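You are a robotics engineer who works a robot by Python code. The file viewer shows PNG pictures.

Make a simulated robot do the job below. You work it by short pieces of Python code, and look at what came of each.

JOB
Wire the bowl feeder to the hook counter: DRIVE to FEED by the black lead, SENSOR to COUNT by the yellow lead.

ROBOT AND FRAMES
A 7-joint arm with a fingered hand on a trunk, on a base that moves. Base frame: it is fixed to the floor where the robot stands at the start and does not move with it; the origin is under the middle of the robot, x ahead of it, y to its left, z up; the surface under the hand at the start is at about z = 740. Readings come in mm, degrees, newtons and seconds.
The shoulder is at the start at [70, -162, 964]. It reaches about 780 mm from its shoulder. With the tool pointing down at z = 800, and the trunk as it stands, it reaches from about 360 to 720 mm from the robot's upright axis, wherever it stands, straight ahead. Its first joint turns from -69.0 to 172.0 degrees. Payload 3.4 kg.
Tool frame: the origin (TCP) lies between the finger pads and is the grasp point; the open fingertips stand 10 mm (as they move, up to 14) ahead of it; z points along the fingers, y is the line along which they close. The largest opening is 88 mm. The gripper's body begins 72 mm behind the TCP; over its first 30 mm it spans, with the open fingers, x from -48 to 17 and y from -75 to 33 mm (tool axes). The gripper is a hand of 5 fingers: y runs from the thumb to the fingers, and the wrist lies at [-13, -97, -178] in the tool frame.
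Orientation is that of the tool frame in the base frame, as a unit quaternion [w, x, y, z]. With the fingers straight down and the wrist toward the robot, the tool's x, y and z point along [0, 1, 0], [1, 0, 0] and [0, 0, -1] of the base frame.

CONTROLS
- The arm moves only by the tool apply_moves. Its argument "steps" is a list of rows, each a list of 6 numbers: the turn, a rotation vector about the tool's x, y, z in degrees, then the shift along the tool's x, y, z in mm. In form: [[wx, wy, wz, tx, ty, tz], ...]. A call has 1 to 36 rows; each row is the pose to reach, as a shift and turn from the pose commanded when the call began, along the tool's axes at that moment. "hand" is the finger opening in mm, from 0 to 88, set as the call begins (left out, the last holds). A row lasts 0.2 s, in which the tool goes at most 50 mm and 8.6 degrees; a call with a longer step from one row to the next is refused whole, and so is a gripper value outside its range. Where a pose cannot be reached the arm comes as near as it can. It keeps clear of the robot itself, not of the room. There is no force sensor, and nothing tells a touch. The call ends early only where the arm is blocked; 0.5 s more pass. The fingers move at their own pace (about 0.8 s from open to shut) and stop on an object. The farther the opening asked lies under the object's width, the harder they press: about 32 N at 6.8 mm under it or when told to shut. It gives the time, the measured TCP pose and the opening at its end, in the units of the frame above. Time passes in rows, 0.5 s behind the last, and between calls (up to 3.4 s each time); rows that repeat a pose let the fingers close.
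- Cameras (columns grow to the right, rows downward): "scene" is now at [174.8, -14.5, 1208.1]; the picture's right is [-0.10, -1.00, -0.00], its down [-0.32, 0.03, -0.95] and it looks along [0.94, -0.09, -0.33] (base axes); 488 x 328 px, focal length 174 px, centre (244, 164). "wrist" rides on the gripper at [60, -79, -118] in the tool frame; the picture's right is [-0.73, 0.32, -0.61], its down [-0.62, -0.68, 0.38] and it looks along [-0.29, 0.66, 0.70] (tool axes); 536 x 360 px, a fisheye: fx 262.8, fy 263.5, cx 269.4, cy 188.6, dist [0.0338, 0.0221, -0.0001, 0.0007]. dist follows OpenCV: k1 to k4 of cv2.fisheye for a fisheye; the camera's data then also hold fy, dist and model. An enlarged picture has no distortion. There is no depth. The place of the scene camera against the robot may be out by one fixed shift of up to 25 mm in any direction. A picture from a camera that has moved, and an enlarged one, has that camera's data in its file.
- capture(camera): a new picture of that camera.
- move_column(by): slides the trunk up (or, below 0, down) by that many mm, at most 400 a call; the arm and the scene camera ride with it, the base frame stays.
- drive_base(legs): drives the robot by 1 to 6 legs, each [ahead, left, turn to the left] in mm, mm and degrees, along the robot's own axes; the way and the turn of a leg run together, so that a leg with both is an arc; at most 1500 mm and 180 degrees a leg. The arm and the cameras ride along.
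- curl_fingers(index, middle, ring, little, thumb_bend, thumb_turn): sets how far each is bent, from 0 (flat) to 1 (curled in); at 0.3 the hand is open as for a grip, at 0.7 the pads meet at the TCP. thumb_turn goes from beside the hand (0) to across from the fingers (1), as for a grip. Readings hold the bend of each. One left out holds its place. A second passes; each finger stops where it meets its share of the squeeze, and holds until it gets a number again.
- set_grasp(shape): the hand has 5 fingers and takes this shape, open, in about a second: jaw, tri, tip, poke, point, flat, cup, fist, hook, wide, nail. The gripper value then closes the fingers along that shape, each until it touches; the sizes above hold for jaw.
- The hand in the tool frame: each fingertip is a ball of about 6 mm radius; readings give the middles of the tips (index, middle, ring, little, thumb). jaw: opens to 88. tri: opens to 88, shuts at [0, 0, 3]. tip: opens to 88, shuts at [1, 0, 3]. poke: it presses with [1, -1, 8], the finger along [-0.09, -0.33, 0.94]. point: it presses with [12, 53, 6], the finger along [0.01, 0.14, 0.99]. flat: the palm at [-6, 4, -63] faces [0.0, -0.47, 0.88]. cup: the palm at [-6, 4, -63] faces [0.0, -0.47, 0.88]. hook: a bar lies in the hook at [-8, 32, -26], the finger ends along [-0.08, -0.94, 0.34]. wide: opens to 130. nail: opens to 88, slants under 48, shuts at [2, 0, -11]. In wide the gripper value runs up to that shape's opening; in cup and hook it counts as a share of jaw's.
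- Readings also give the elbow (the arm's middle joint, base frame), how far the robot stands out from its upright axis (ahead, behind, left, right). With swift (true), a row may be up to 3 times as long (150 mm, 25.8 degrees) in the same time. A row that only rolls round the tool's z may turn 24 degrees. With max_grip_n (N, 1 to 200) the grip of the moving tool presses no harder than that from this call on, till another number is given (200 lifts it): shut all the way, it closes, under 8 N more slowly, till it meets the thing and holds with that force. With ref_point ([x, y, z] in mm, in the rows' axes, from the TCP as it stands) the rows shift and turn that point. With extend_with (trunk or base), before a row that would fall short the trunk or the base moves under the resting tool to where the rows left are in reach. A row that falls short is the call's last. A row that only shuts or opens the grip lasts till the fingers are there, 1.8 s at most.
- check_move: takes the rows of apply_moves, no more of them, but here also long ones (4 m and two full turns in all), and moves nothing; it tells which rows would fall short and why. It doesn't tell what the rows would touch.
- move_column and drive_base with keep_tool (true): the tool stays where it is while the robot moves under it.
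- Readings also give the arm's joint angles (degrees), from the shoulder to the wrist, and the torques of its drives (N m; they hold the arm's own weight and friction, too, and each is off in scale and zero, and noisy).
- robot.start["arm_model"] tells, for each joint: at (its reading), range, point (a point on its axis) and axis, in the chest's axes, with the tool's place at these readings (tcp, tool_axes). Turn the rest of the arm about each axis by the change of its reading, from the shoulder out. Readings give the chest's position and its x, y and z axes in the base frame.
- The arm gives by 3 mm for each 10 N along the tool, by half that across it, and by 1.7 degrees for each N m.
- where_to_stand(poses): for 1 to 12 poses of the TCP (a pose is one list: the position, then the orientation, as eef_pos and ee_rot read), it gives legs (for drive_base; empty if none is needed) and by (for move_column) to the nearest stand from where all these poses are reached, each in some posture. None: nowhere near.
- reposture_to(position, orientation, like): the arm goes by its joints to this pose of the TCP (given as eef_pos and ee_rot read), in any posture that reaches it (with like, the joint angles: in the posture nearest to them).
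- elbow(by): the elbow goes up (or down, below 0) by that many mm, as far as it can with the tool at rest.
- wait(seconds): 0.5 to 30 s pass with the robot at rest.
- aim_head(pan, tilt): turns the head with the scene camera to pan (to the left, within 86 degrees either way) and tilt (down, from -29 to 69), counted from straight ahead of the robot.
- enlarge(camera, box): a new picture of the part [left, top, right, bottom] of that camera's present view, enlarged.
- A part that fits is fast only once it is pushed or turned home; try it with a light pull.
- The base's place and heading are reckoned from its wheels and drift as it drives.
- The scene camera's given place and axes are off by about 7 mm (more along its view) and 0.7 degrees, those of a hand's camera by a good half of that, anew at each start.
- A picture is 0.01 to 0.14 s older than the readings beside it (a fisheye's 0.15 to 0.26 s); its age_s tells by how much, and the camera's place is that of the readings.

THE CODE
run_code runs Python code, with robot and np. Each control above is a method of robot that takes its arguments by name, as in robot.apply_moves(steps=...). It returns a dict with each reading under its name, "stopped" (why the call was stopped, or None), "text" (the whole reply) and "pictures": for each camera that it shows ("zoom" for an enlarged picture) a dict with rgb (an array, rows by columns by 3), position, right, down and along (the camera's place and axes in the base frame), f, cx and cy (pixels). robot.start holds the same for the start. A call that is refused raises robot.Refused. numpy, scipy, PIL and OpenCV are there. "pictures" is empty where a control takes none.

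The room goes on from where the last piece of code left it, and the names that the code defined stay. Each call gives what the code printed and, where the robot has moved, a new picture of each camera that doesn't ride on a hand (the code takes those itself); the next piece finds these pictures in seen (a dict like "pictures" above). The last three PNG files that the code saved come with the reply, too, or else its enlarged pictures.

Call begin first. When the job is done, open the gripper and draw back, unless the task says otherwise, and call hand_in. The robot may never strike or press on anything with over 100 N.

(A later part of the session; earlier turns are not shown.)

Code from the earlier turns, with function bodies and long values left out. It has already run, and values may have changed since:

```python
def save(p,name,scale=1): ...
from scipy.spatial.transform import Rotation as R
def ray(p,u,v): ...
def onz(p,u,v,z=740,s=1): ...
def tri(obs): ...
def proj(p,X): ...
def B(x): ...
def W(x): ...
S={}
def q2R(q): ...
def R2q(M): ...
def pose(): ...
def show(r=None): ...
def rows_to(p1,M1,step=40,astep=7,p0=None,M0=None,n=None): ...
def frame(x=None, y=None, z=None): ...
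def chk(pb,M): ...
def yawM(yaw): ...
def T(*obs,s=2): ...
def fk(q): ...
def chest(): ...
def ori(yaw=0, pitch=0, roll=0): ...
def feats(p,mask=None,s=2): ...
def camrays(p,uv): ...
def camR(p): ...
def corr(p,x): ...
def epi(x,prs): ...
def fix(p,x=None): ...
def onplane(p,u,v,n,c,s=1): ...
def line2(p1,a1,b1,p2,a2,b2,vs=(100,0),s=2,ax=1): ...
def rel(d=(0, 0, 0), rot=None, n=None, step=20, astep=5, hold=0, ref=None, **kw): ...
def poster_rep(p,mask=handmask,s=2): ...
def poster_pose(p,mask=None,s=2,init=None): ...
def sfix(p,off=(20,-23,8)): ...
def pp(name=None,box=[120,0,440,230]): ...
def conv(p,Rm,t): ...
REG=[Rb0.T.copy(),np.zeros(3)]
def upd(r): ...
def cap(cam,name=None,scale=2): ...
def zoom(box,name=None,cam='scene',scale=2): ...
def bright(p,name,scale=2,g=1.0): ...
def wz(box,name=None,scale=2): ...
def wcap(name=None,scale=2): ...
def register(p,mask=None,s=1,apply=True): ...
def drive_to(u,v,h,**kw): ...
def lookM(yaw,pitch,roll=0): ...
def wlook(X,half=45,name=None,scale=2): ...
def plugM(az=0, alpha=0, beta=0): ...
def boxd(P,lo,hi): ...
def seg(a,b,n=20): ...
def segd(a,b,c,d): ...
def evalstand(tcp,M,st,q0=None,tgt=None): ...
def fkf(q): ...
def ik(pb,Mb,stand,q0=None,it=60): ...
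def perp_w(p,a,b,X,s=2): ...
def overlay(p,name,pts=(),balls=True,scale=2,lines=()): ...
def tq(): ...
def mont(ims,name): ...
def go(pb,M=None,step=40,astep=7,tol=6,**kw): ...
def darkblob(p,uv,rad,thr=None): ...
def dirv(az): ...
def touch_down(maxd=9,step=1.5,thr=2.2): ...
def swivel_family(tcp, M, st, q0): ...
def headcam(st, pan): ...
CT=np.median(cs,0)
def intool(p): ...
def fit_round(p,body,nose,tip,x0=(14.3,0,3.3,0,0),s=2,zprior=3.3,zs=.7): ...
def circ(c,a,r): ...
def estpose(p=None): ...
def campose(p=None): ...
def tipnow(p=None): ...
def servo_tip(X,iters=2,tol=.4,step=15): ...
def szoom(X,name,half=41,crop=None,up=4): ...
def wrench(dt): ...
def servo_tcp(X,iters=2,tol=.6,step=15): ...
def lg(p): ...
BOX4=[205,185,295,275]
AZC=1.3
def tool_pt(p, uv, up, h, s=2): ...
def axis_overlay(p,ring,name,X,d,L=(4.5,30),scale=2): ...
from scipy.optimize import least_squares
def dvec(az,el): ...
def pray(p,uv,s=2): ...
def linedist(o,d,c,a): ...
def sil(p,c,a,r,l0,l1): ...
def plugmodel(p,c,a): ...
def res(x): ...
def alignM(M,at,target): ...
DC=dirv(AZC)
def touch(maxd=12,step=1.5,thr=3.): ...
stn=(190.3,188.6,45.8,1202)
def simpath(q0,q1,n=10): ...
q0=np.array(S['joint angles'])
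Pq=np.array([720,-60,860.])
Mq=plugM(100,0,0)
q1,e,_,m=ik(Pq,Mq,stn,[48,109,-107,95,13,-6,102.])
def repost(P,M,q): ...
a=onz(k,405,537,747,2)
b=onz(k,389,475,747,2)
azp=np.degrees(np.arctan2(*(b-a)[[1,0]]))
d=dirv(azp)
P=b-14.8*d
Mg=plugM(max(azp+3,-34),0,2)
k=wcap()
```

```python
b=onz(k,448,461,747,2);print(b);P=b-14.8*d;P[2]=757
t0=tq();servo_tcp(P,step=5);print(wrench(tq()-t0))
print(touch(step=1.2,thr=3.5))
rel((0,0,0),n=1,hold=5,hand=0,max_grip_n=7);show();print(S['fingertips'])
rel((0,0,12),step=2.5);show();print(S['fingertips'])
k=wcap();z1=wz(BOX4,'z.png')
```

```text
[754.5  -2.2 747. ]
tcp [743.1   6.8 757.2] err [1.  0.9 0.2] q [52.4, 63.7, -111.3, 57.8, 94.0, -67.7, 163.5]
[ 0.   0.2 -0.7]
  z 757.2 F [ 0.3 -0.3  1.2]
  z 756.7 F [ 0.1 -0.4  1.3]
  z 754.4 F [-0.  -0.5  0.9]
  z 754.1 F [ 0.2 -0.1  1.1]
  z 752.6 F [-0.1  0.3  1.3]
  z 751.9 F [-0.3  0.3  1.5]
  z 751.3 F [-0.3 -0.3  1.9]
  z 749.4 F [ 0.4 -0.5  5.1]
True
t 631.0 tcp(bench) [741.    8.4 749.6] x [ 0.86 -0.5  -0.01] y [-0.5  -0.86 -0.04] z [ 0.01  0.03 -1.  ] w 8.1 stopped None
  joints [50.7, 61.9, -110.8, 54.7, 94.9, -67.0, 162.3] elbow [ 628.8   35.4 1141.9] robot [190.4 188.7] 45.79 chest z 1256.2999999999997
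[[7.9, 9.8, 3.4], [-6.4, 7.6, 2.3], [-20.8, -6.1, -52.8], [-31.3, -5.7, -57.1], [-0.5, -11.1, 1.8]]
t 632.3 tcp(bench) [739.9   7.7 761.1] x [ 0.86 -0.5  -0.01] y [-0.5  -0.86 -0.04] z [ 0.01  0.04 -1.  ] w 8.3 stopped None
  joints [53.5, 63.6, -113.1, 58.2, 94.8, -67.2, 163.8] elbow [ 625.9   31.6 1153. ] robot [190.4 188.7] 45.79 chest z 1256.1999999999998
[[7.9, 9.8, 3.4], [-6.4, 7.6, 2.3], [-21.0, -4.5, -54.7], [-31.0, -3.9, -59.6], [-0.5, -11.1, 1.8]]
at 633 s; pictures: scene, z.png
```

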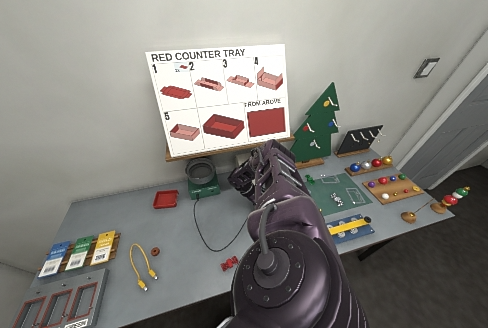

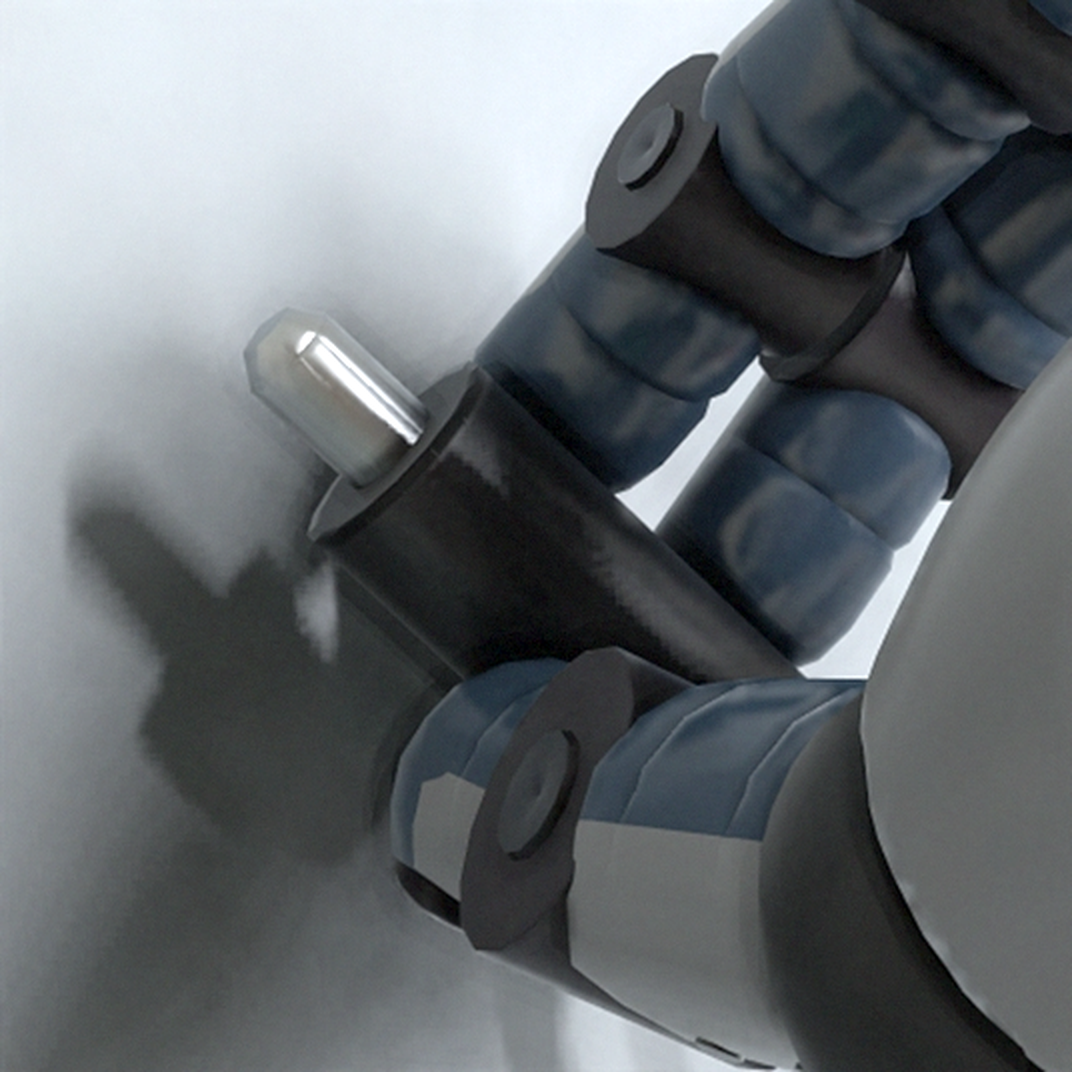

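```python
def fitplug(z1,body,nose,ring,x0=None):
    t,M=campose(z1) if False else campose(k)
    def res(x):
        c=x[:3];a=dvec(x[3],x[4]);r=[linedist(*pray(z1,u),c,a)-6 for u in body]+[(linedist(*pray(z1,u),c,a)-2.68) for u in nose]
        C=np.array([proj(z1,X) for X in circ(c,a,5.6)]);C=(C+.5)*2-.5
        for u in ring:
            A=C[:-1];Bv=C[1:]-A;tt=np.clip(((u-A)*Bv).sum(1)/(Bv*Bv).sum(1),0,1);r.append(np.linalg.norm(A+tt[:,None]*Bv-u,axis=1).min()/19)
        return r
    f=least_squares(res,np.r_[t+M@[14,1,3],np.degrees(np.arctan2(M[1,0],M[0,0]))-4,0] if x0 is None else x0);c=f.x[:3];a=dvec(*f.x[3:])
    print('fit',f.x.round(1).tolist(),'res',np.abs(f.fun).max().round(2),'tool',(M.T@(c-t)).round(1).tolist(),(M.T@a).round(3).tolist())
    return M.T@(c-t),M.T@a
CF,AT_=fitplug(z1,[(314,543),(462,678),(480,366),(650,532),(806,678)],[(256,393),(350,482),(322,313),(424,411)],[(320,505),(418,400),(452,374),(370,508),(400,482),(440,434),(466,394)])
Mi=alignM(plugM(AZC,0,2),AT_,DC);print(Mi.round(3).tolist())
F=np.array([869.4,-102.5,780.6]);TIP=CF+9.3*AT_
go((765,-30,778),plugM(-12,0,2),step=8,astep=4);print(S['fingertips'])
go(F-40*DC-Mi@TIP,Mi,step=8,astep=4);show();print(S['fingertips'])
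k=wcap();z1=wz(BOX4,'z.png');overlay(k,'k1.png',[F],balls=False)
```

```text
fit [754.0, -1.6, 758.8, -36.9, -1.6] res 0.18 tool [15.4, 0.6, 2.1] [0.993, 0.115, 0.018]
[[0.99, 0.138, 0.017], [0.137, -0.99, 0.036], [0.022, -0.034, -0.999]]
[[7.9, 9.8, 3.4], [-6.4, 7.6, 2.3], [-21.0, -4.5, -54.7], [-31.0, -3.9, -59.6], [-0.5, -11.1, 1.8]]
t 637.4 tcp(bench) [ 806.  -104.4  782.2] x [0.99 0.14 0.03] y [ 0.14 -0.99 -0.03] z [ 0.02  0.04 -1.  ] w 8.5 stopped None
  joints [48.6, 73.0, -115.0, 54.7, 77.3, -45.7, 133.3] elbow [ 614.1  -16.8 1171.8] robot [190.3 188.6] 45.79 chest z 1256.1999999999998
[[7.9, 9.8, 3.4], [-7.9, 8.6, 3.2], [-21.0, -4.5, -54.7], [-31.0, -3.9, -59.6], [-0.9, -10.7, 2.4]]
at 638 s; pictures: scene, z.png, k1.png
```

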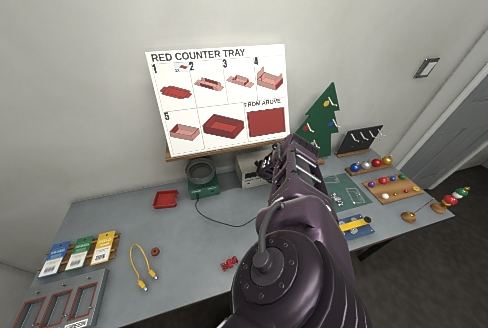

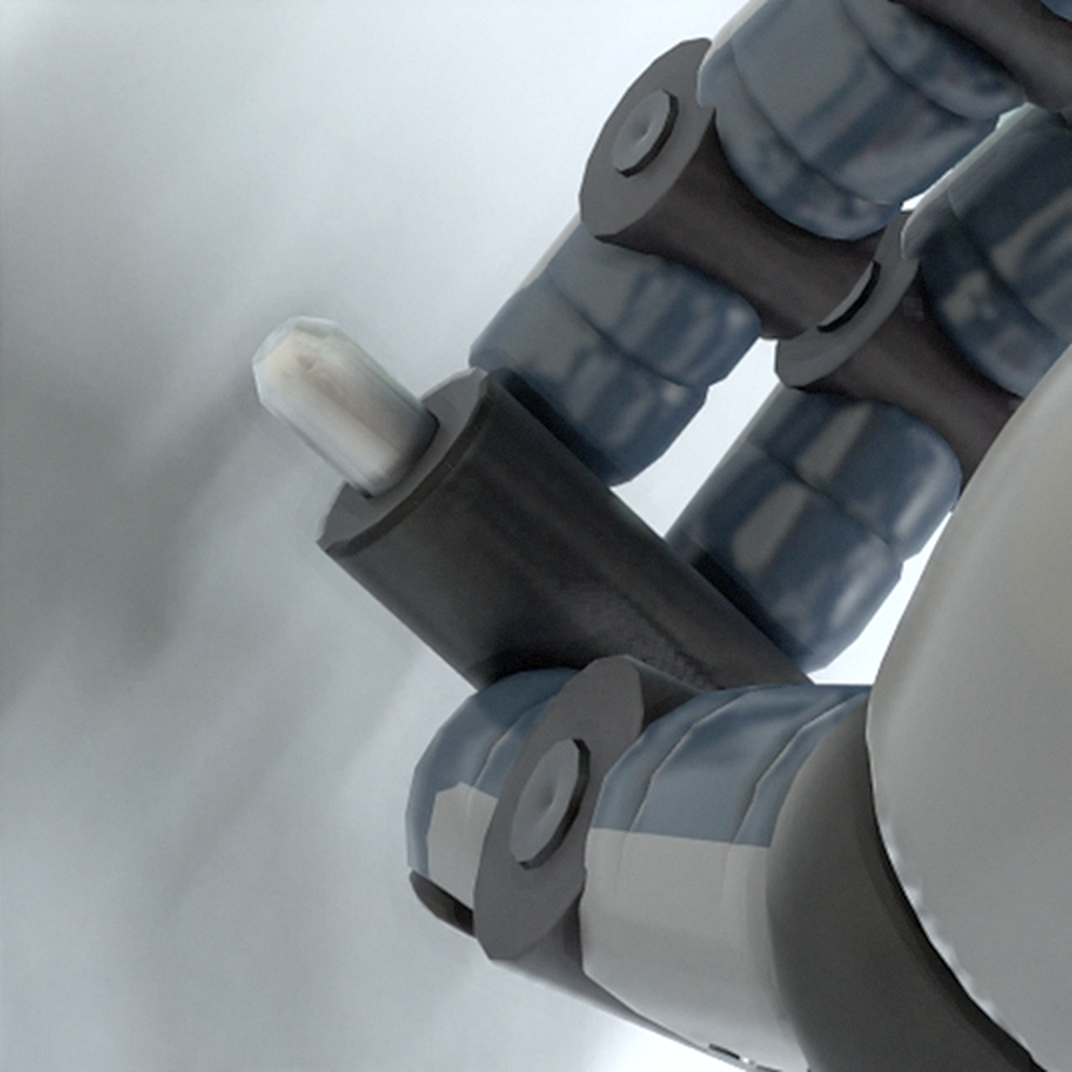

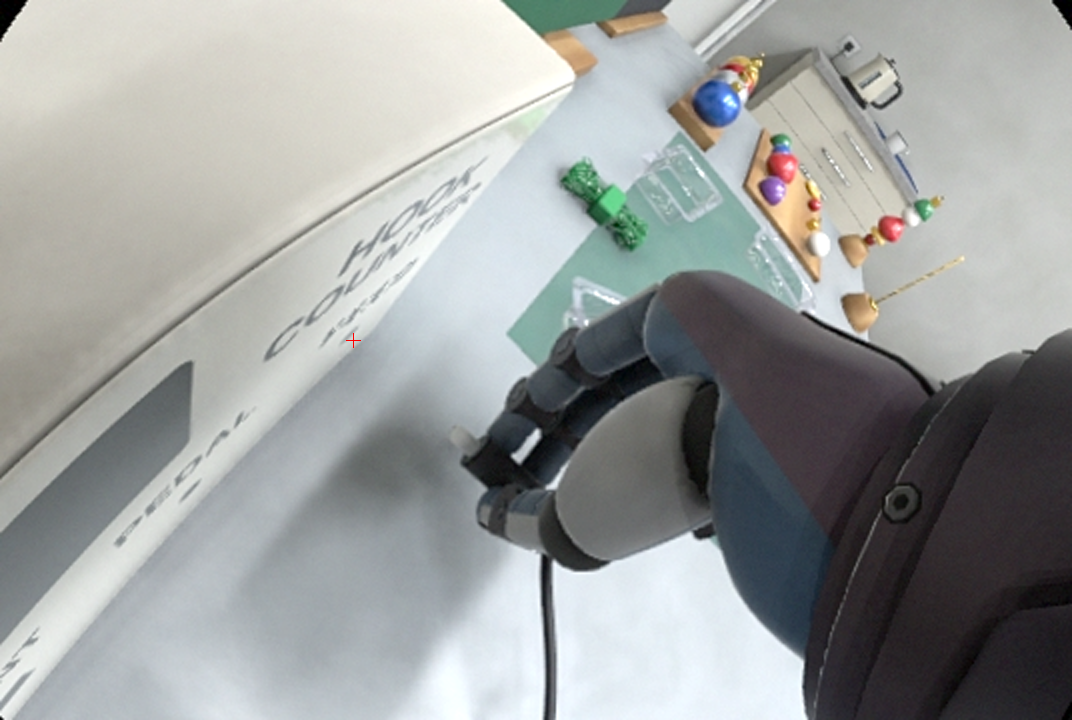

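```python
CF,AT_=fitplug(z1,[(322,549),(474,687),(491,374),(664,541),(812,684)],[(262,403),(358,490),(338,325),(434,413)],[(326,512),(422,398),(460,373),(375,520),(410,490),(450,445),(478,400)])
w=wlook(F,half=45,name='z.png');uv=proj(w,F);cb,ar=darkblob(w,uv,35);print(uv,cb,ar)
print(onz(w,*cb,780.6,1),campose(w)[0],campose(k)[0])
```

```text
fit [822.7, -104.8, 781.3, 2.9, 2.9] res 0.08 tool [15.5, -0.2, 0.7] [0.996, 0.087, -0.024]
[290.7 279.2] [279.4 270.2] 357
[ 870.8 -102.3  780.6] [ 807.4 -107.2  781.5] [ 807.4 -107.2  781.5]
at 638 s; pictures: z.png
```

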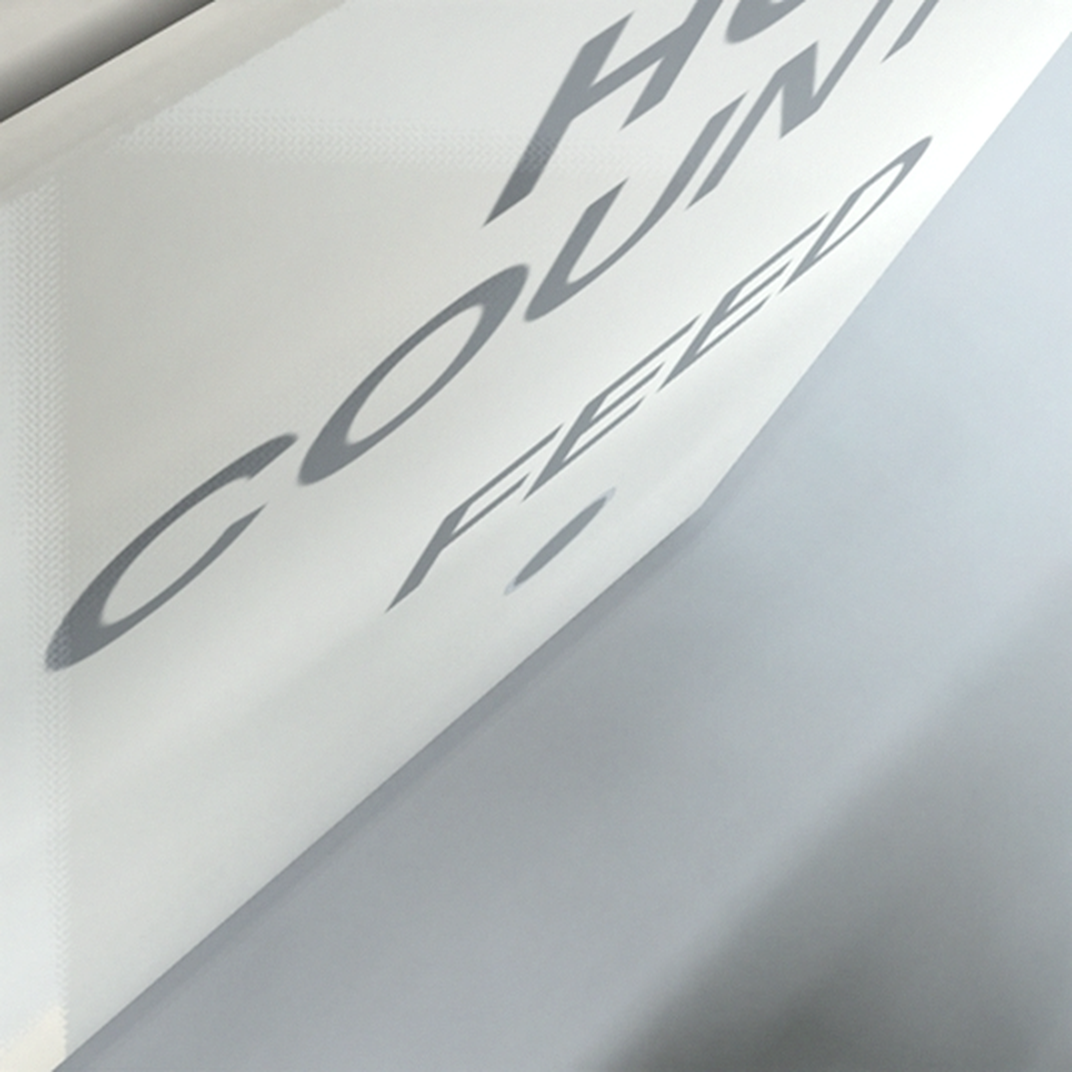

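```python
TIP=CF+9.3*AT_;F=np.array([870.3,-102.4,780.6]);print(TIP)
Mc=campose(k)[1];dM=alignM(Mc,AT_,dvec(AZC+.3,1.8))@Mc.T
rv=R.from_matrix(dM).as_rotvec(degrees=True);print(rv)
rel(F-14*DC-tipnow(),rot=rv,step=8)
servo_tip(F-8*DC,iters=1);servo_tip(F-4*DC,iters=1)
print(S['fingertips'])
k=wcap('k1.png');z1=wz(BOX4);t,M=campose(k);overlay(z1,'z.png',[F],balls=False,lines=plugmodel(z1,t+M@CF,M@AT_));print(t+M@TIP,M@AT_)
```

```text
[24.7  0.6  0.5]
[ 0.   1.1 -1.3]
tip [ 859.3 -101.7  780.2] err [-3.   0.9 -0.4] reading [ 859.3 -101.8  780.2] x [0.994, 0.113, 0.006] q [45.0, 65.1, -110.5, 35.7, 90.2, -48.0, 116.9]
tip [ 866.6 -103.8  781.5] err [ 0.3 -1.3  0.9] reading [ 865.3 -103.9  782.6] x [0.994, 0.114, 0.003] q [43.4, 62.5, -108.6, 28.9, 93.5, -48.6, 111.5]
[[7.9, 9.8, 3.4], [-7.7, 7.2, 2.3], [-21.0, -4.5, -54.7], [-31.0, -3.9, -59.6], [-0.9, -10.7, 2.4]]
[ 866.5 -103.7  781.5] [1. 0. 0.]
at 641 s; pictures: scene, k1.png, z.png
```

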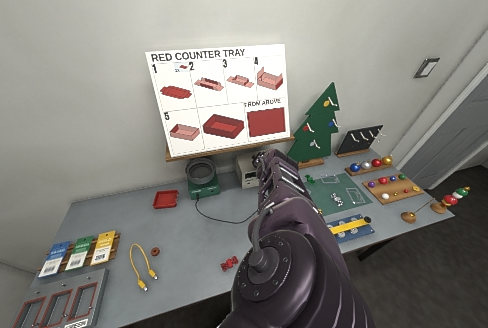

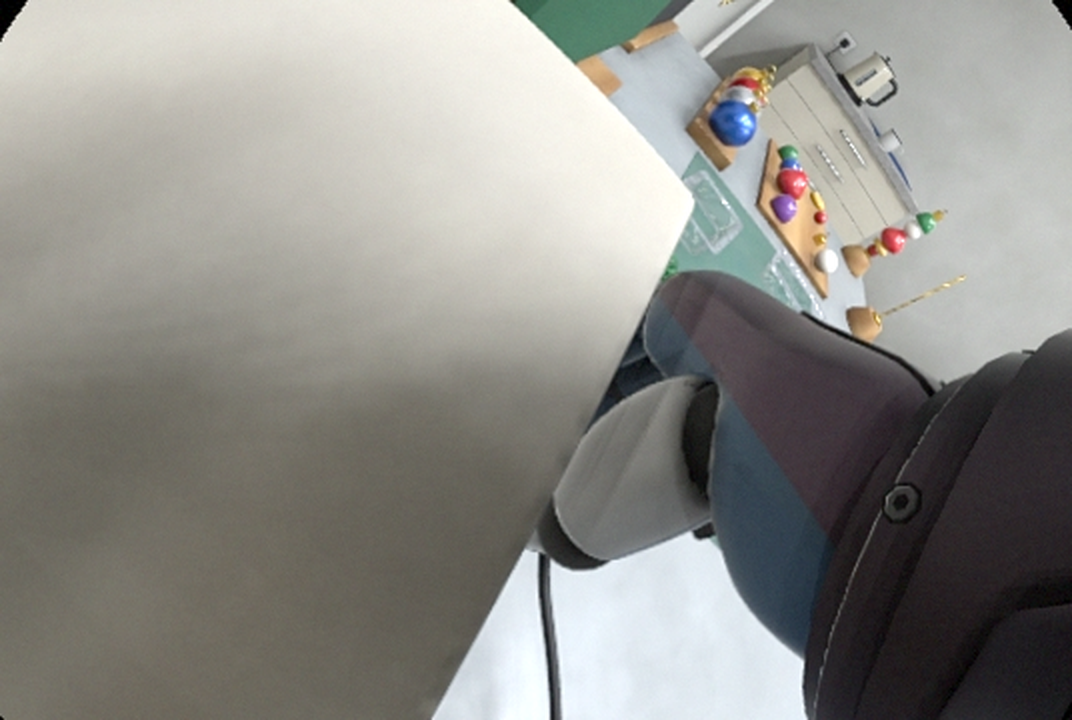

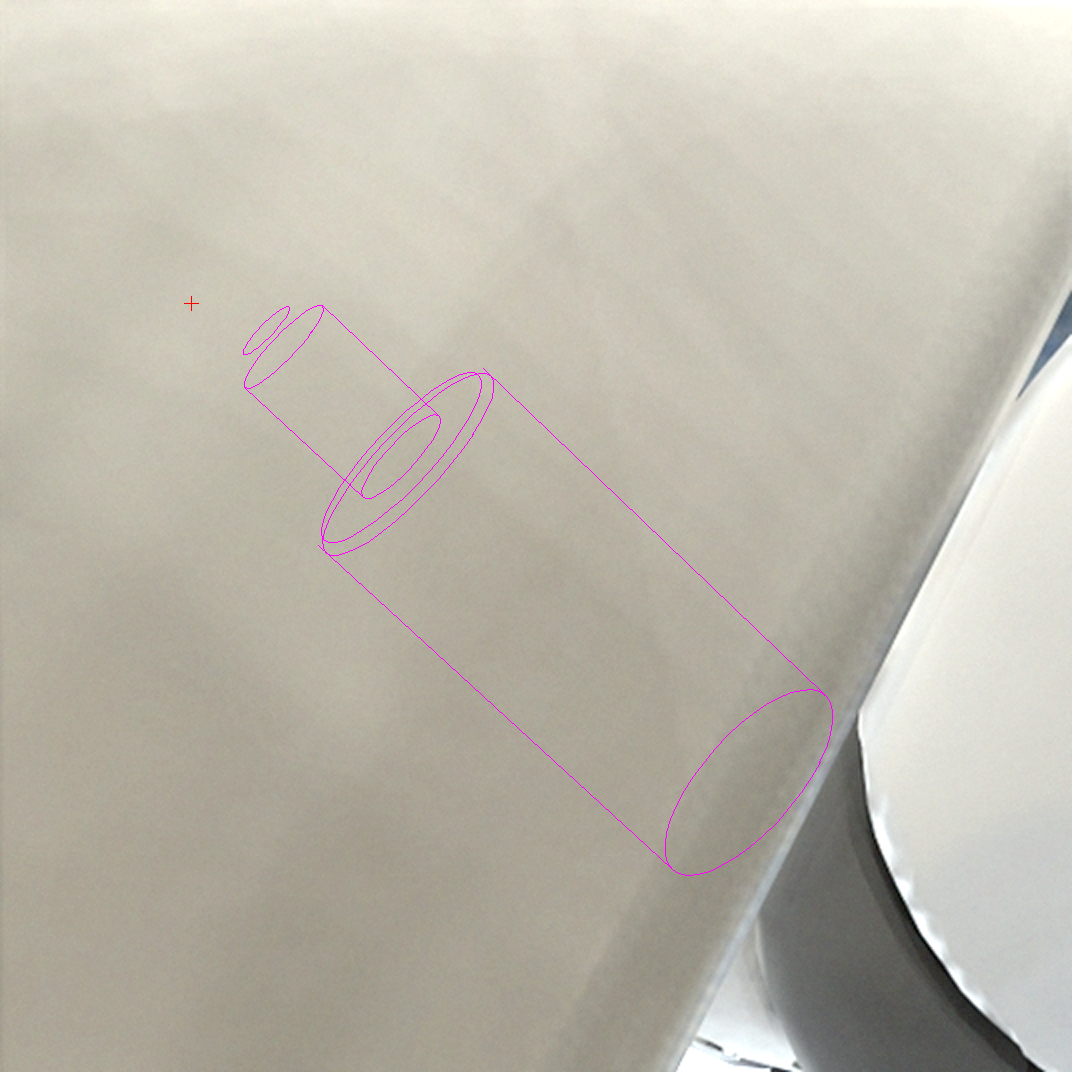

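```python
def avgtip(n=5,X=None):
    A=[];Bq=[];Q=[]
    for i in range(n):
        rel((0,0,0),n=1);A.append(tipnow());Bq.append(pose()[0]+pose()[1]@TIP)
        cp,cM=chest();p,M,_,_=fkf(np.array(S['joint angles']));Q.append(cp+cM@(p+M@TIP))
    return np.array(A),np.array(Bq),np.array(Q)
A,Bq,Q=avgtip(6);print(np.c_[A,Bq,Q].round(1));print(F-4*DC)
```

```text
[[ 866.5 -103.8  781.5  865.3 -103.9  782.6  865.  -103.3  781.4]
 [ 866.5 -103.8  781.6  865.3 -103.9  782.6  865.  -103.3  781.4]
 [ 866.5 -103.8  781.6  865.3 -103.9  782.6  865.  -103.3  781.4]
 [ 866.5 -103.8  781.5  865.3 -103.9  782.6  865.  -103.3  781.4]
 [ 866.5 -103.8  781.5  865.3 -103.9  782.6  865.  -103.3  781.4]
 [ 866.5 -103.8  781.5  865.3 -103.9  782.6  865.  -103.3  781.4]]
[ 866.3 -102.5  780.6]
at 643 s; pictures: scene
```

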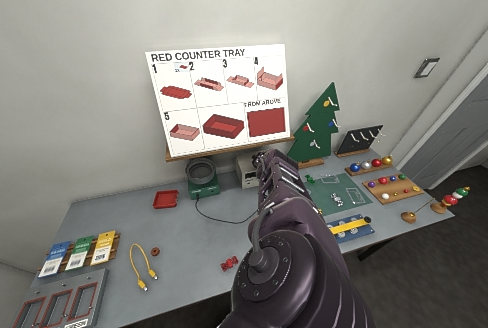

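```python
t0=tq()
def stat(X,D):
    a=tipnow()-X;b=pose()[0]+pose()[1]@TIP-X;Fw=wrench(tq()-t0);L=np.cross([0,0,1],D)
    print('cam',np.round([a@D,a@L,a[2]],1),'tcp',np.round([b@D,b@L,b[2]],1),'F',Fw.round(1),S['fingertips'][0],S['fingertips'][1],S['fingertips'][4]);return (a@D+b@D)/2,Fw
rel(2*DC+[0,.9,-.8],n=1);stat(F,DC)
for i in range(6):
    rel(1.5*DC,n=1);dep,Fw=stat(F,DC)
    if Fw@DC<-3.5 or dep>5: break
```

```text
cam [-1.4 -1.  -0.7] tcp [-2.  -0.9  0.3] F [-0.5 -0.3  0.2] [8.4, 10.3, 3.2] [-7.7, 7.2, 2.3] [0.3, -10.2, 1.8]
cam [ 1.2 -0.2  0.1] tcp [-0.   1.2 -0. ] F [-0.3 -0.6 -1.3] [8.4, 10.3, 3.2] [-7.7, 7.2, 2.3] [0.3, -10.2, 1.8]
cam [ 1.9  1.1 -1.6] tcp [1.5 1.5 0.9] F [-2.   0.1  1.5] [7.2, 10.1, 2.7] [-7.7, 7.2, 2.3] [-1.4, -11.3, 2.5]
cam [ 2.6  1.3 -0.5] tcp [ 3.3 -0.   0.3] F [-3.2 -0.1  0.3] [7.2, 10.1, 2.7] [-8.4, 9.0, 3.6] [-2.8, -11.0, 1.7]
cam [ 2.6  1.2 -0.5] tcp [3.3 0.  0.3] F [-3.8  0.5  0.6] [7.2, 10.1, 2.7] [-8.4, 9.0, 3.6] [-2.8, -11.0, 1.7]
at 646 s; pictures: scene
```

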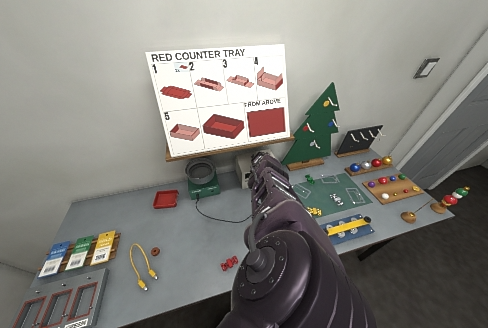

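```python
CMD=np.array([4.3,0,0]);LC=np.cross([0,0,1],DC)
def cmd(dep,l,z,n=1,D=None):
    global CMD
    D=DC if D is None else D;L=np.cross([0,0,1],D)
    d=np.array([dep,l,z])-CMD;rel(d[0]*D+d[1]*L+[0,0,d[2]],n=n);CMD=np.array([dep,l,z],float)
def probe(l,z,X,D,depths=(-.5,1.5,3,4.3,5.5),fmax=3.0):
    global t0
    cmd(-2.5,CMD[1],CMD[2],D=D);cmd(-6,l,z,D=D);cmd(-3,l,z,D=D);t0=tq();print('probe',l,z);stat(X,D)
    for dp in depths:
        cmd(dp,l,z,D=D);dep,Fw=stat(X,D)
        if Fw@D<-fmax: return False
    return True
ok=probe(-1.2,-1.1,F,DC)
if not ok: ok=probe(1.1,1.2,F,DC)
print(ok)
```

```text
probe -1.2 -1.1
cam [-2.9 -0.3 -1.8] tcp [-4.   0.7 -0.6] F [0. 0. 0.] [7.2, 10.1, 2.7] [-7.0, 8.3, 3.8] [0.2, -11.5, 3.6]
cam [-0.6 -0.6 -1.4] tcp [-1.4  0.1 -2.3] F [-1.1 -0.2  1. ] [7.2, 10.1, 2.7] [-7.0, 8.3, 3.8] [-0.1, -11.3, 1.6]
cam [ 1.9 -1.6 -1.3] tcp [ 0.4  0.3 -0.7] F [-1.2  0.2 -0.1] [6.7, 9.0, 2.5] [-7.0, 8.3, 3.8] [-0.6, -11.4, 1.6]
cam [ 2.4  0.7 -1.5] tcp [ 1.9  0.5 -0.9] F [-3.3  0.3 -0.6] [6.7, 9.0, 2.5] [-6.7, 7.3, 2.7] [-0.6, -11.4, 1.6]
probe 1.1 1.2
cam [-4.5  1.1 -0.3] tcp [-3.9  2.6  0.6] F [0. 0. 0.] [7.4, 10.1, 2.1] [-8.5, 7.7, 2.8] [-0.4, -11.7, 3.5]
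cam [-1.6  1.9 -0. ] tcp [-1.3  2.3  1.2] F [ 1.  -0.9 -1.6] [7.4, 10.1, 2.1] [-8.5, 7.7, 2.8] [-0.4, -11.7, 3.5]
cam [1.9 1.2 0.4] tcp [0.3 1.  0.9] F [-1.1  0.  -1.4] [7.4, 10.1, 2.1] [-8.5, 7.7, 2.8] [-0.4, -11.4, 3.5]
cam [ 3.9  2.3 -0.2] tcp [0.9 1.9 1.6] F [-2.  -0.7 -1.1] [7.4, 10.1, 2.1] [-8.5, 7.7, 2.8] [-0.4, -11.4, 3.5]
cam [4.  2.1 0.3] tcp [ 2.2  2.5 -0.1] F [-3.5 -0.4 -1. ] [7.4, 10.1, 2.1] [-8.5, 7.7, 2.8] [-0.4, -11.4, 3.5]
False
at 654 s; pictures: scene
```

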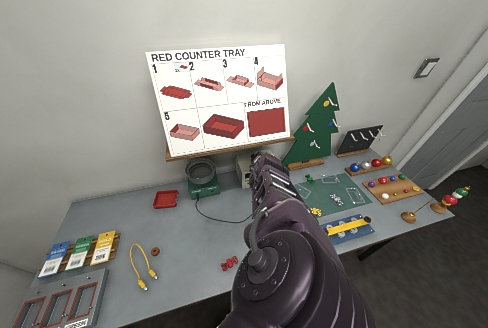

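```python
def tqa(n=6):
    A=[]
    for i in range(n): upd(robot.wait(seconds=.5));A.append(tq())
    return np.mean(A,0),np.std(A,0)
cmd(5.5,1.1,1.2)
T1,s1=tqa();stat(F,DC)
cmd(-5,1.1,1.2,n=2);cmd(-2,1.1,1.2)
T0,s0=None,None
```

```text
cam [ 4.2  1.  -0. ] tcp [3.8 1.3 0.9] F [-5.4  0.  -1.9] [7.4, 10.1, 2.1] [-8.5, 7.7, 2.8] [-0.1, -11.1, 2.6]
at 659 s; pictures: scene
```

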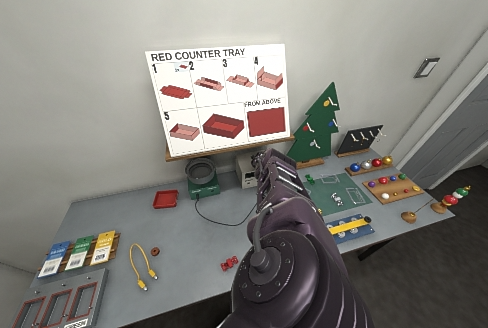

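```python
am=robot.start['arm_model'];print({k_:(v if k_!='joints' else '...') for k_,v in am.items()} if isinstance(am,dict) else am)
T0=np.array(am['tcp'],float)
cp,cM=chest();p,M,pts,axs=fkf(np.array(S['joint angles']));print(cp+cM@p,pose()[0])
Ta,sa=tqa();dt=T1-Ta;print(dt.round(2),sa.round(2))
Wt=1/np.array([.45,.5,.3,.35,.1,.1,.06])
for nm,c in dict(tip=TIP,knuckle=[18,28,-68],thumbbase=[17,-45,-75],pip=[14,30,-35],cam=CT).items():
    pc=p+M@np.array(c,float);J=np.cross(axs,pc-pts)/1000
    f,rs,_,_=np.linalg.lstsq(J*Wt[:,None],-dt*Wt,rcond=None);print(nm,(cM@f).round(1),rs.round(2),(-J@f).round(2))
```

```text
{'at': [137.24, 47.32, -106.32, 94.62, 96.25, -80.81, 45.79], 'range': [[-66.0, 170.0], [-23.0, 147.0], [-147.0, 147.0], [2.0, 144.0], [-164.0, 164.0], [-81.0, 81.0], [-172.0, 172.0]], 'point': [[69.4, -93.4, 0.2], [69.4, -159.9, 0.3], [112.0, -228.0, 46.6], [231.0, -368.2, 163.9], [299.6, -328.4, 202.7], [414.3, -202.7, 253.3], [447.4, -202.8, 209.4]], 'axis': [[0.0, -1.0, 0.0018], [0.7346, -0.0012, -0.6785], [0.46, -0.7342, 0.4993], [-0.5649, 0.1919, 0.8025], [0.6458, 0.7082, 0.2852], [0.5721, -0.6963, 0.4334], [0.6022, -0.0022, -0.7983]], 'slides': [False, False, False, False, False, False, False], 'tcp': [511.2, -190.6, 75.5], 'tool_axes': [[0.0001, 1.0, -0.0026], [1.0, -0.0001, 0.0005], [0.0005, -0.0026, -1.0]]}
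[ 842.8 -101.3  783.7] [ 843.  -101.8  782.6]
[ 1.9  1.2 -0.4 -1.6 -0.1  1.1  0.2] [0.1 0.2 0.2 0.2 0.  0.  0. ]
tip [-6.5  1.1  1.2] [14.3] [ 1.5  0.7  0.4 -1.4 -0.3  1.   0.2]
knuckle [-6.   1.4  0.1] [67.8] [ 1.3  0.9  0.1 -1.2 -0.5  0.8 -0.1]
thumbbase [-12.4   2.9   5.2] [13.4] [ 1.5  0.7  0.4 -1.7 -0.3  1.   0.3]
pip [-6.1  1.3  0.7] [43.9] [ 1.4  0.7  0.2 -1.2 -0.5  0.9 -0.1]
cam [  4.9  -3.7 -12.1] [49.2] [ 3.   1.7  0.9 -1.3 -0.   0.6  0.2]
at 662 s; pictures: scene
```

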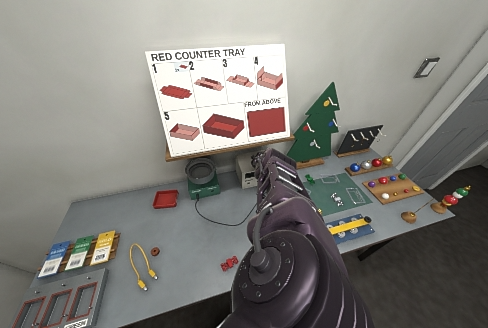

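```python
cmd(-36,0,0,n=5);stat(F,DC)
k=wcap();z1=wz(BOX4);t,M=campose(k);overlay(z1,'z.png',[F],balls=False,lines=plugmodel(z1,t+M@CF,M@AT_));print(t+M@TIP,(M@AT_).round(3).tolist())
w=wlook(F,half=45);uv=proj(w,F);cb,ar=darkblob(w,uv,35);print(uv,cb,ar,onz(w,*cb,780.6,1))
overlay(w,'w.png',[F],balls=False,lines=[[t+M@TIP,t+M@TIP+45*DC],circ(F,DC,3.1),circ(F,DC,4)])
```

```text
cam [-36.7   0.1   0.2] tcp [-37.2   1.   -1. ] F [ 2.4 -2.1 -2.4] [7.7, 3.9, 3.2] [-6.5, 1.6, 3.8] [1.3, -2.7, 2.4]
[ 833.8 -103.3  780.8] [0.999, 0.026, 0.027]
[291.9 278.1] [305.3 279.3] 121 [ 869.3 -103.4  780.6]
at 664 s; pictures: scene, z.png, w.png
```

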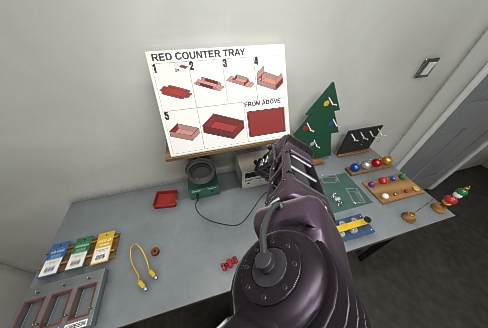

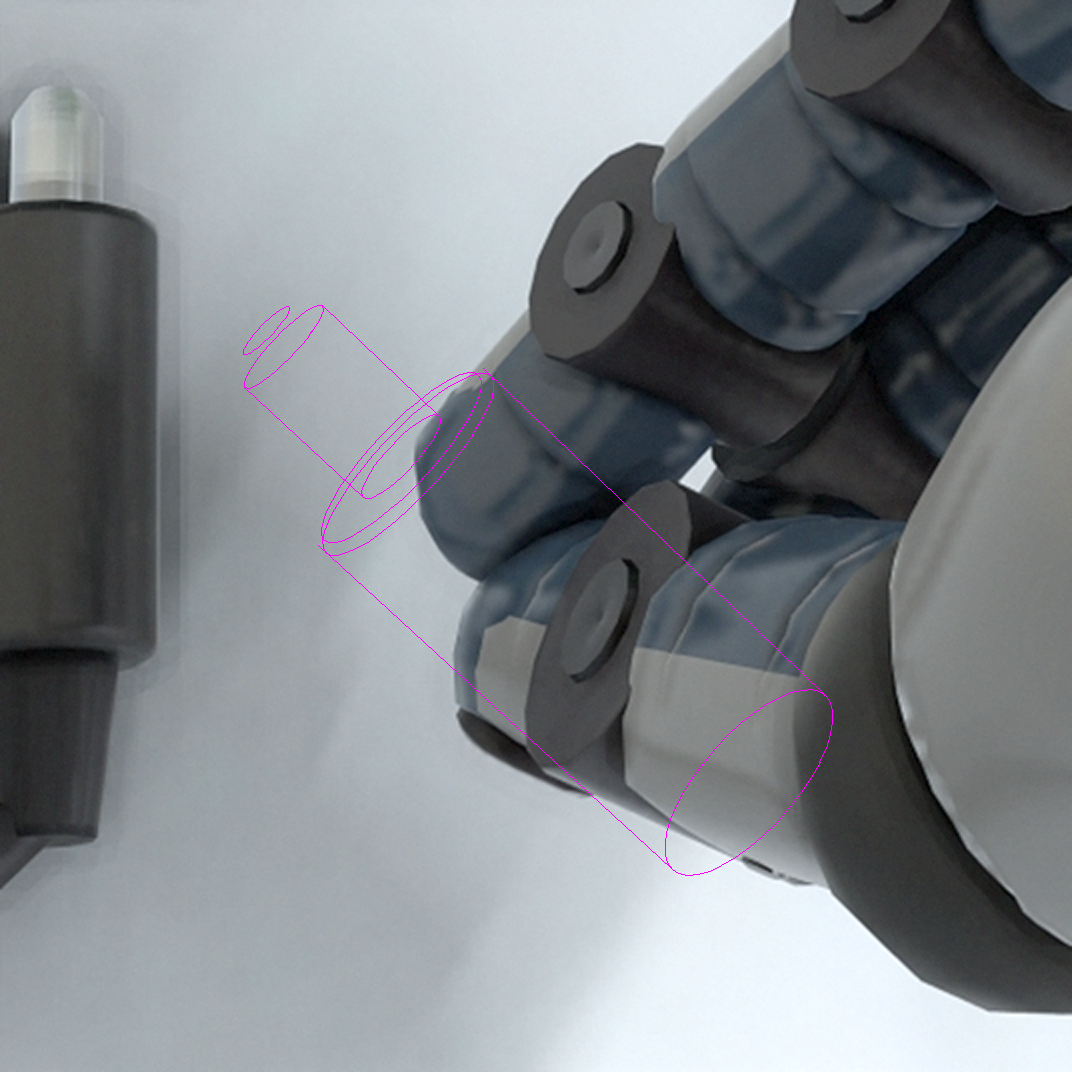

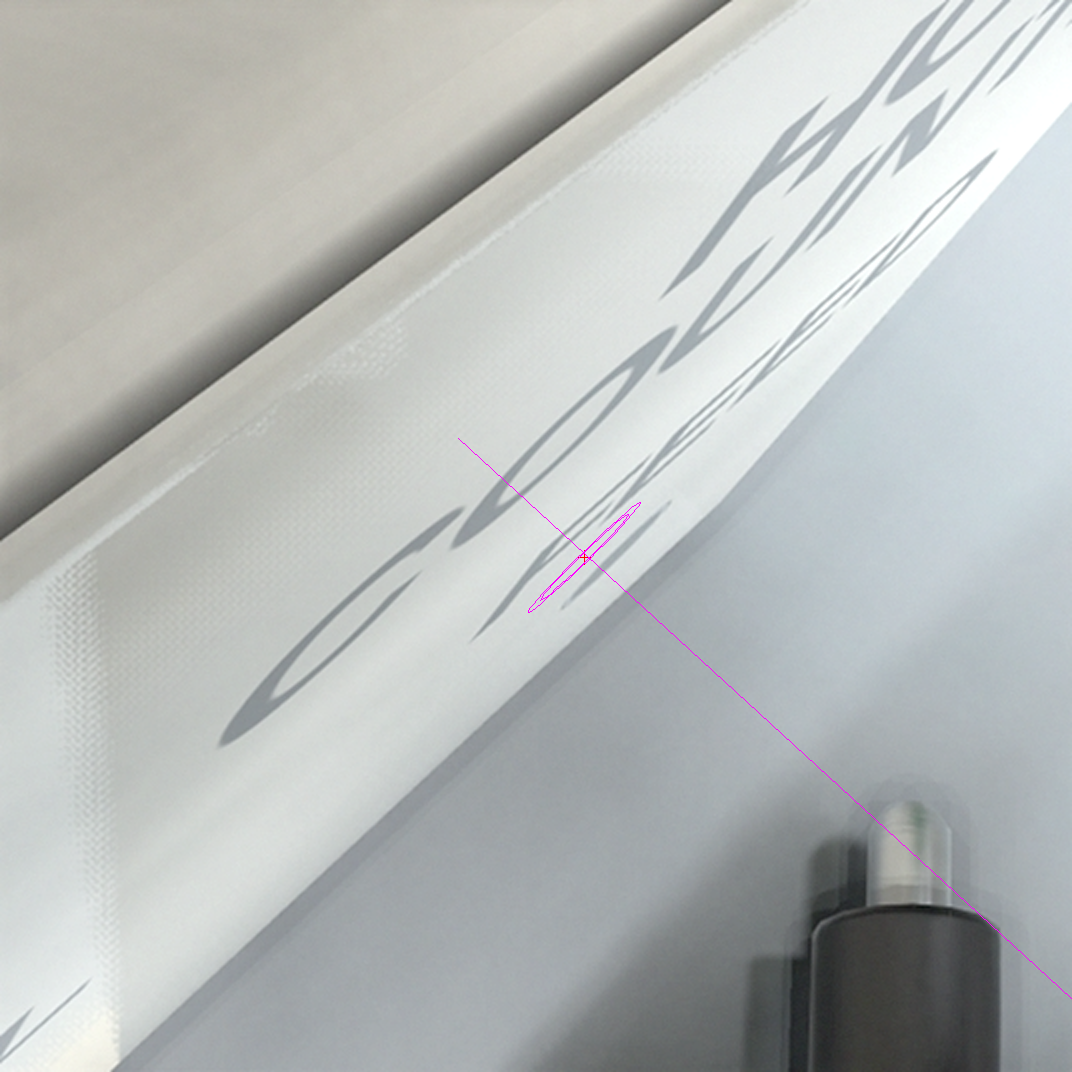

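```python
print(onz(z1,57,205,747,2),onz(z1,55,655,747,2))
rel((-40,0,35),hand=24)
upd(robot.move_column(by=-130,keep_tool=True))
go((770,-110,825),plugM(115,0,-2));show()
k=wcap('k1.png')
```

```text
[ 841.9 -120.2  747. ] [824.9 -98.7 747. ]
t 672.3 tcp(bench) [ 772.6 -110.7  824.5] x [-0.42  0.91  0.  ] y [0.91 0.42 0.03] z [ 0.03  0.02 -1.  ] w 24.0 stopped None
  joints [43.8, 113.6, -105.3, 85.3, 29.1, 17.5, 74.3] elbow [ 513.2 -130.9 1199.4] robot [190.3 188.6] 45.79 chest z 1132.4999999999998
at 673 s; pictures: scene, k1.png
```

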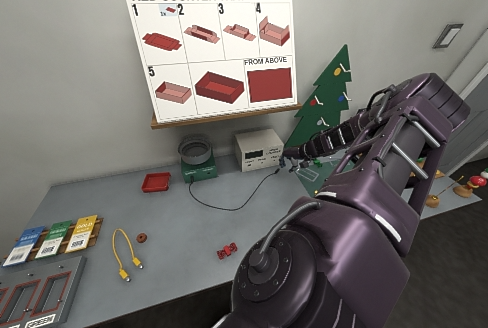

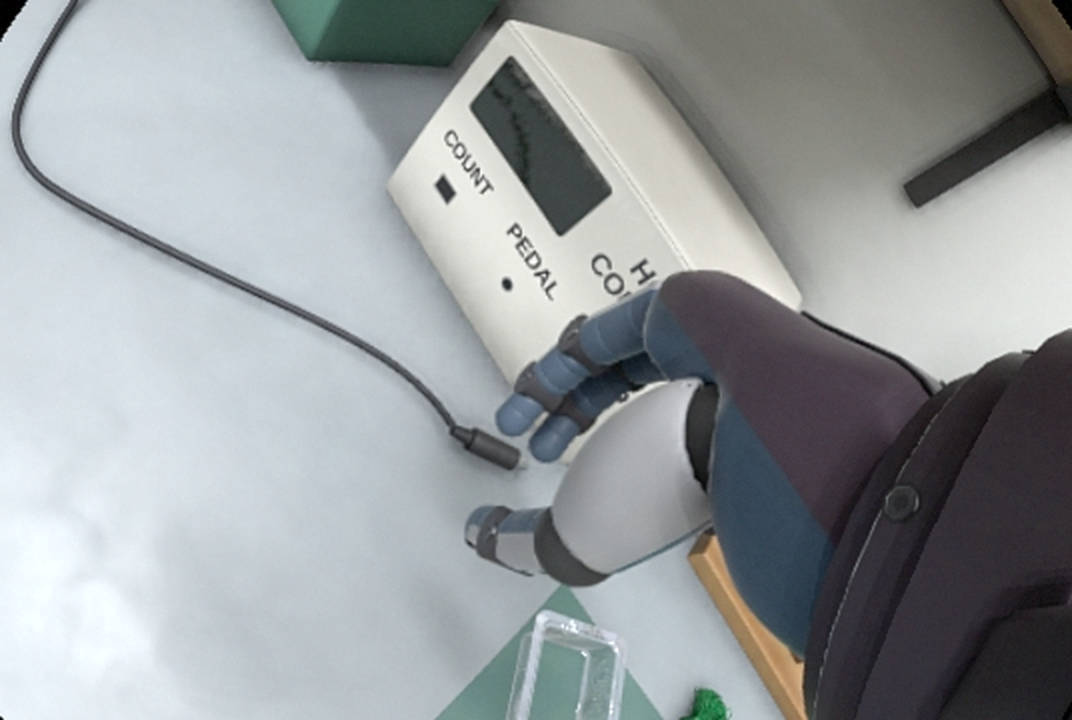

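```python
a=onz(k,470,438,747,2);b=onz(k,516,461,747,2);print(a,b,np.degrees(np.arctan2(*(b-a)[[1,0]])))
for nm,uv in dict(tip=(512,417),dip=(527,381),pip=(572,343),pipout=(572,316),dipout=(527,364),mcp=(665,300),mcpout=(668,275)).items():
    print(nm,[tool_pt(k,uv,np.array([1.,0,0]),h).round(0).tolist() for h in (7,13)])
print(S['fingertips'])
```

```text
[824.1 -94.2 747. ] [ 841. -116.  747.] -52.437438863059356
tip [[7.0, 23.0, 7.0], [13.0, 11.0, -8.0]]
dip [[7.0, 41.0, 9.0], [13.0, 28.0, -6.0]]
pip [[7.0, 48.0, -12.0], [13.0, 34.0, -24.0]]
pipout [[7.0, 70.0, -2.0], [13.0, 54.0, -16.0]]
dipout [[7.0, 54.0, 17.0], [13.0, 39.0, 1.0]]
mcp [[7.0, 39.0, -55.0], [13.0, 26.0, -62.0]]
mcpout [[7.0, 53.0, -53.0], [13.0, 38.0, -61.0]]
[[6.3, 16.7, 2.9], [-7.5, 17.9, 3.4], [-21.3, -6.4, -45.7], [-31.1, -6.9, -52.2], [-0.3, -17.5, 2.7]]
at 673 s; pictures: none, as the robot has not moved
```

```python
d=dirv(-52.4);P=a+11.5*d-1.2*dirv(37.6);Mg=plugM(116,0,-8)
go(P+[-12,0,45],Mg,hand=20);servo_tcp(P+[0,0,42],iters=1)
t0=tq()
for i in range(5):
    rel((0,0,-6),n=1);Fw=wrench(tq()-t0);print(pose()[0].round(1),Fw.round(1))
    if np.linalg.norm(Fw)>4: break
k=wcap();overlay(k,'k1.png',[a,b]);z=szoom(P,'z.png',half=30,up=2)
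```

```text
tcp [ 827.3 -102.8  789.8] err [-2.9  1.2  0.8] q [60.2, 101.8, -120.6, 67.9, 37.8, 24.1, 65.7]
[ 827.4 -104.2  785.5] [-0.2 -0.5  2.2]
[ 827.1 -105.4  781.1] [-3.4 -0.4  2.6]
at 677 s; pictures: scene, k1.png, z.png
```

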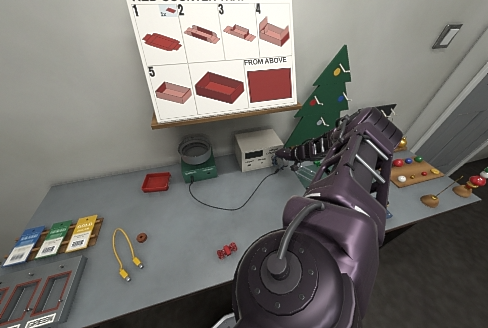

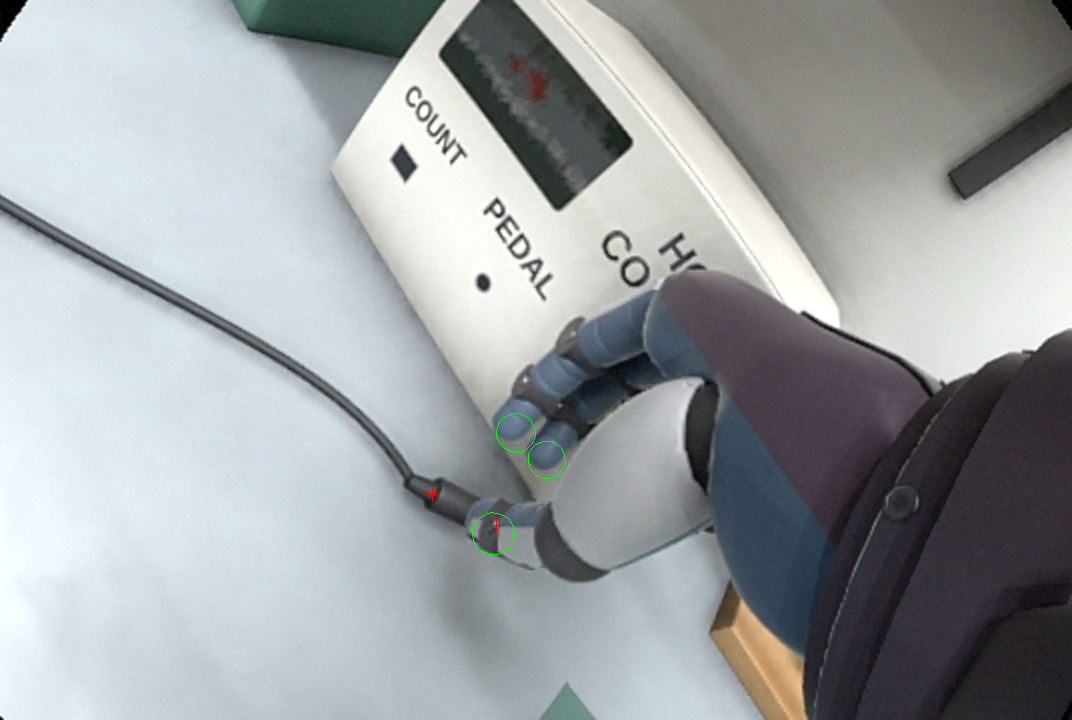

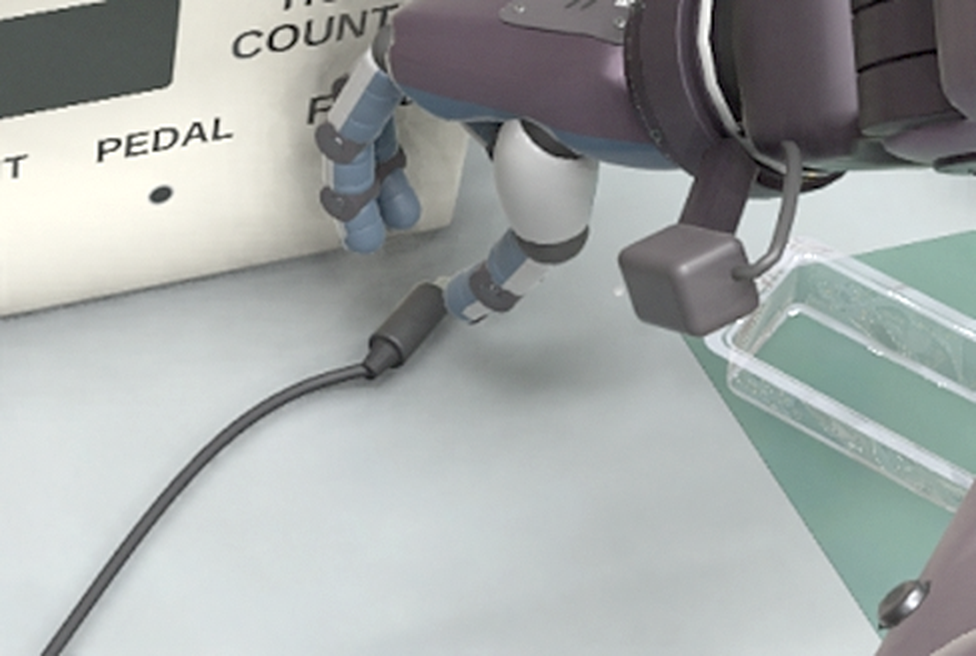

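```python
rel((-4,0,0),n=1)
Mg=plugM(104,0,-11);P=a+11*d-1*dirv(37.6)
go(P+[-5,0,34],Mg,hand=24,astep=4);t0=tq();servo_tcp(P+[0,0,30],iters=1);print(wrench(tq()-t0))
for i in range(4):
    rel((0,0,-5),n=1);Fw=wrench(tq()-t0);print(pose()[0].round(1),Fw.round(1))
    if np.linalg.norm(Fw)>4: break
k=wcap();overlay(k,'k1.png',[a,b]);z=szoom(P,'z.png',half=30,up=2)
```

```text
tcp [ 827.6 -103.8  776.9] err [-2.5 -0.4 -0.1] q [81.3, 106.2, -133.1, 75.0, 57.6, 8.9, 46.3]
[-4.8  1.5  1.7]
[ 828.3 -106.2  772.2] [-10.9   0.2   7. ]
at 681 s; pictures: scene, k1.png, z.png
```

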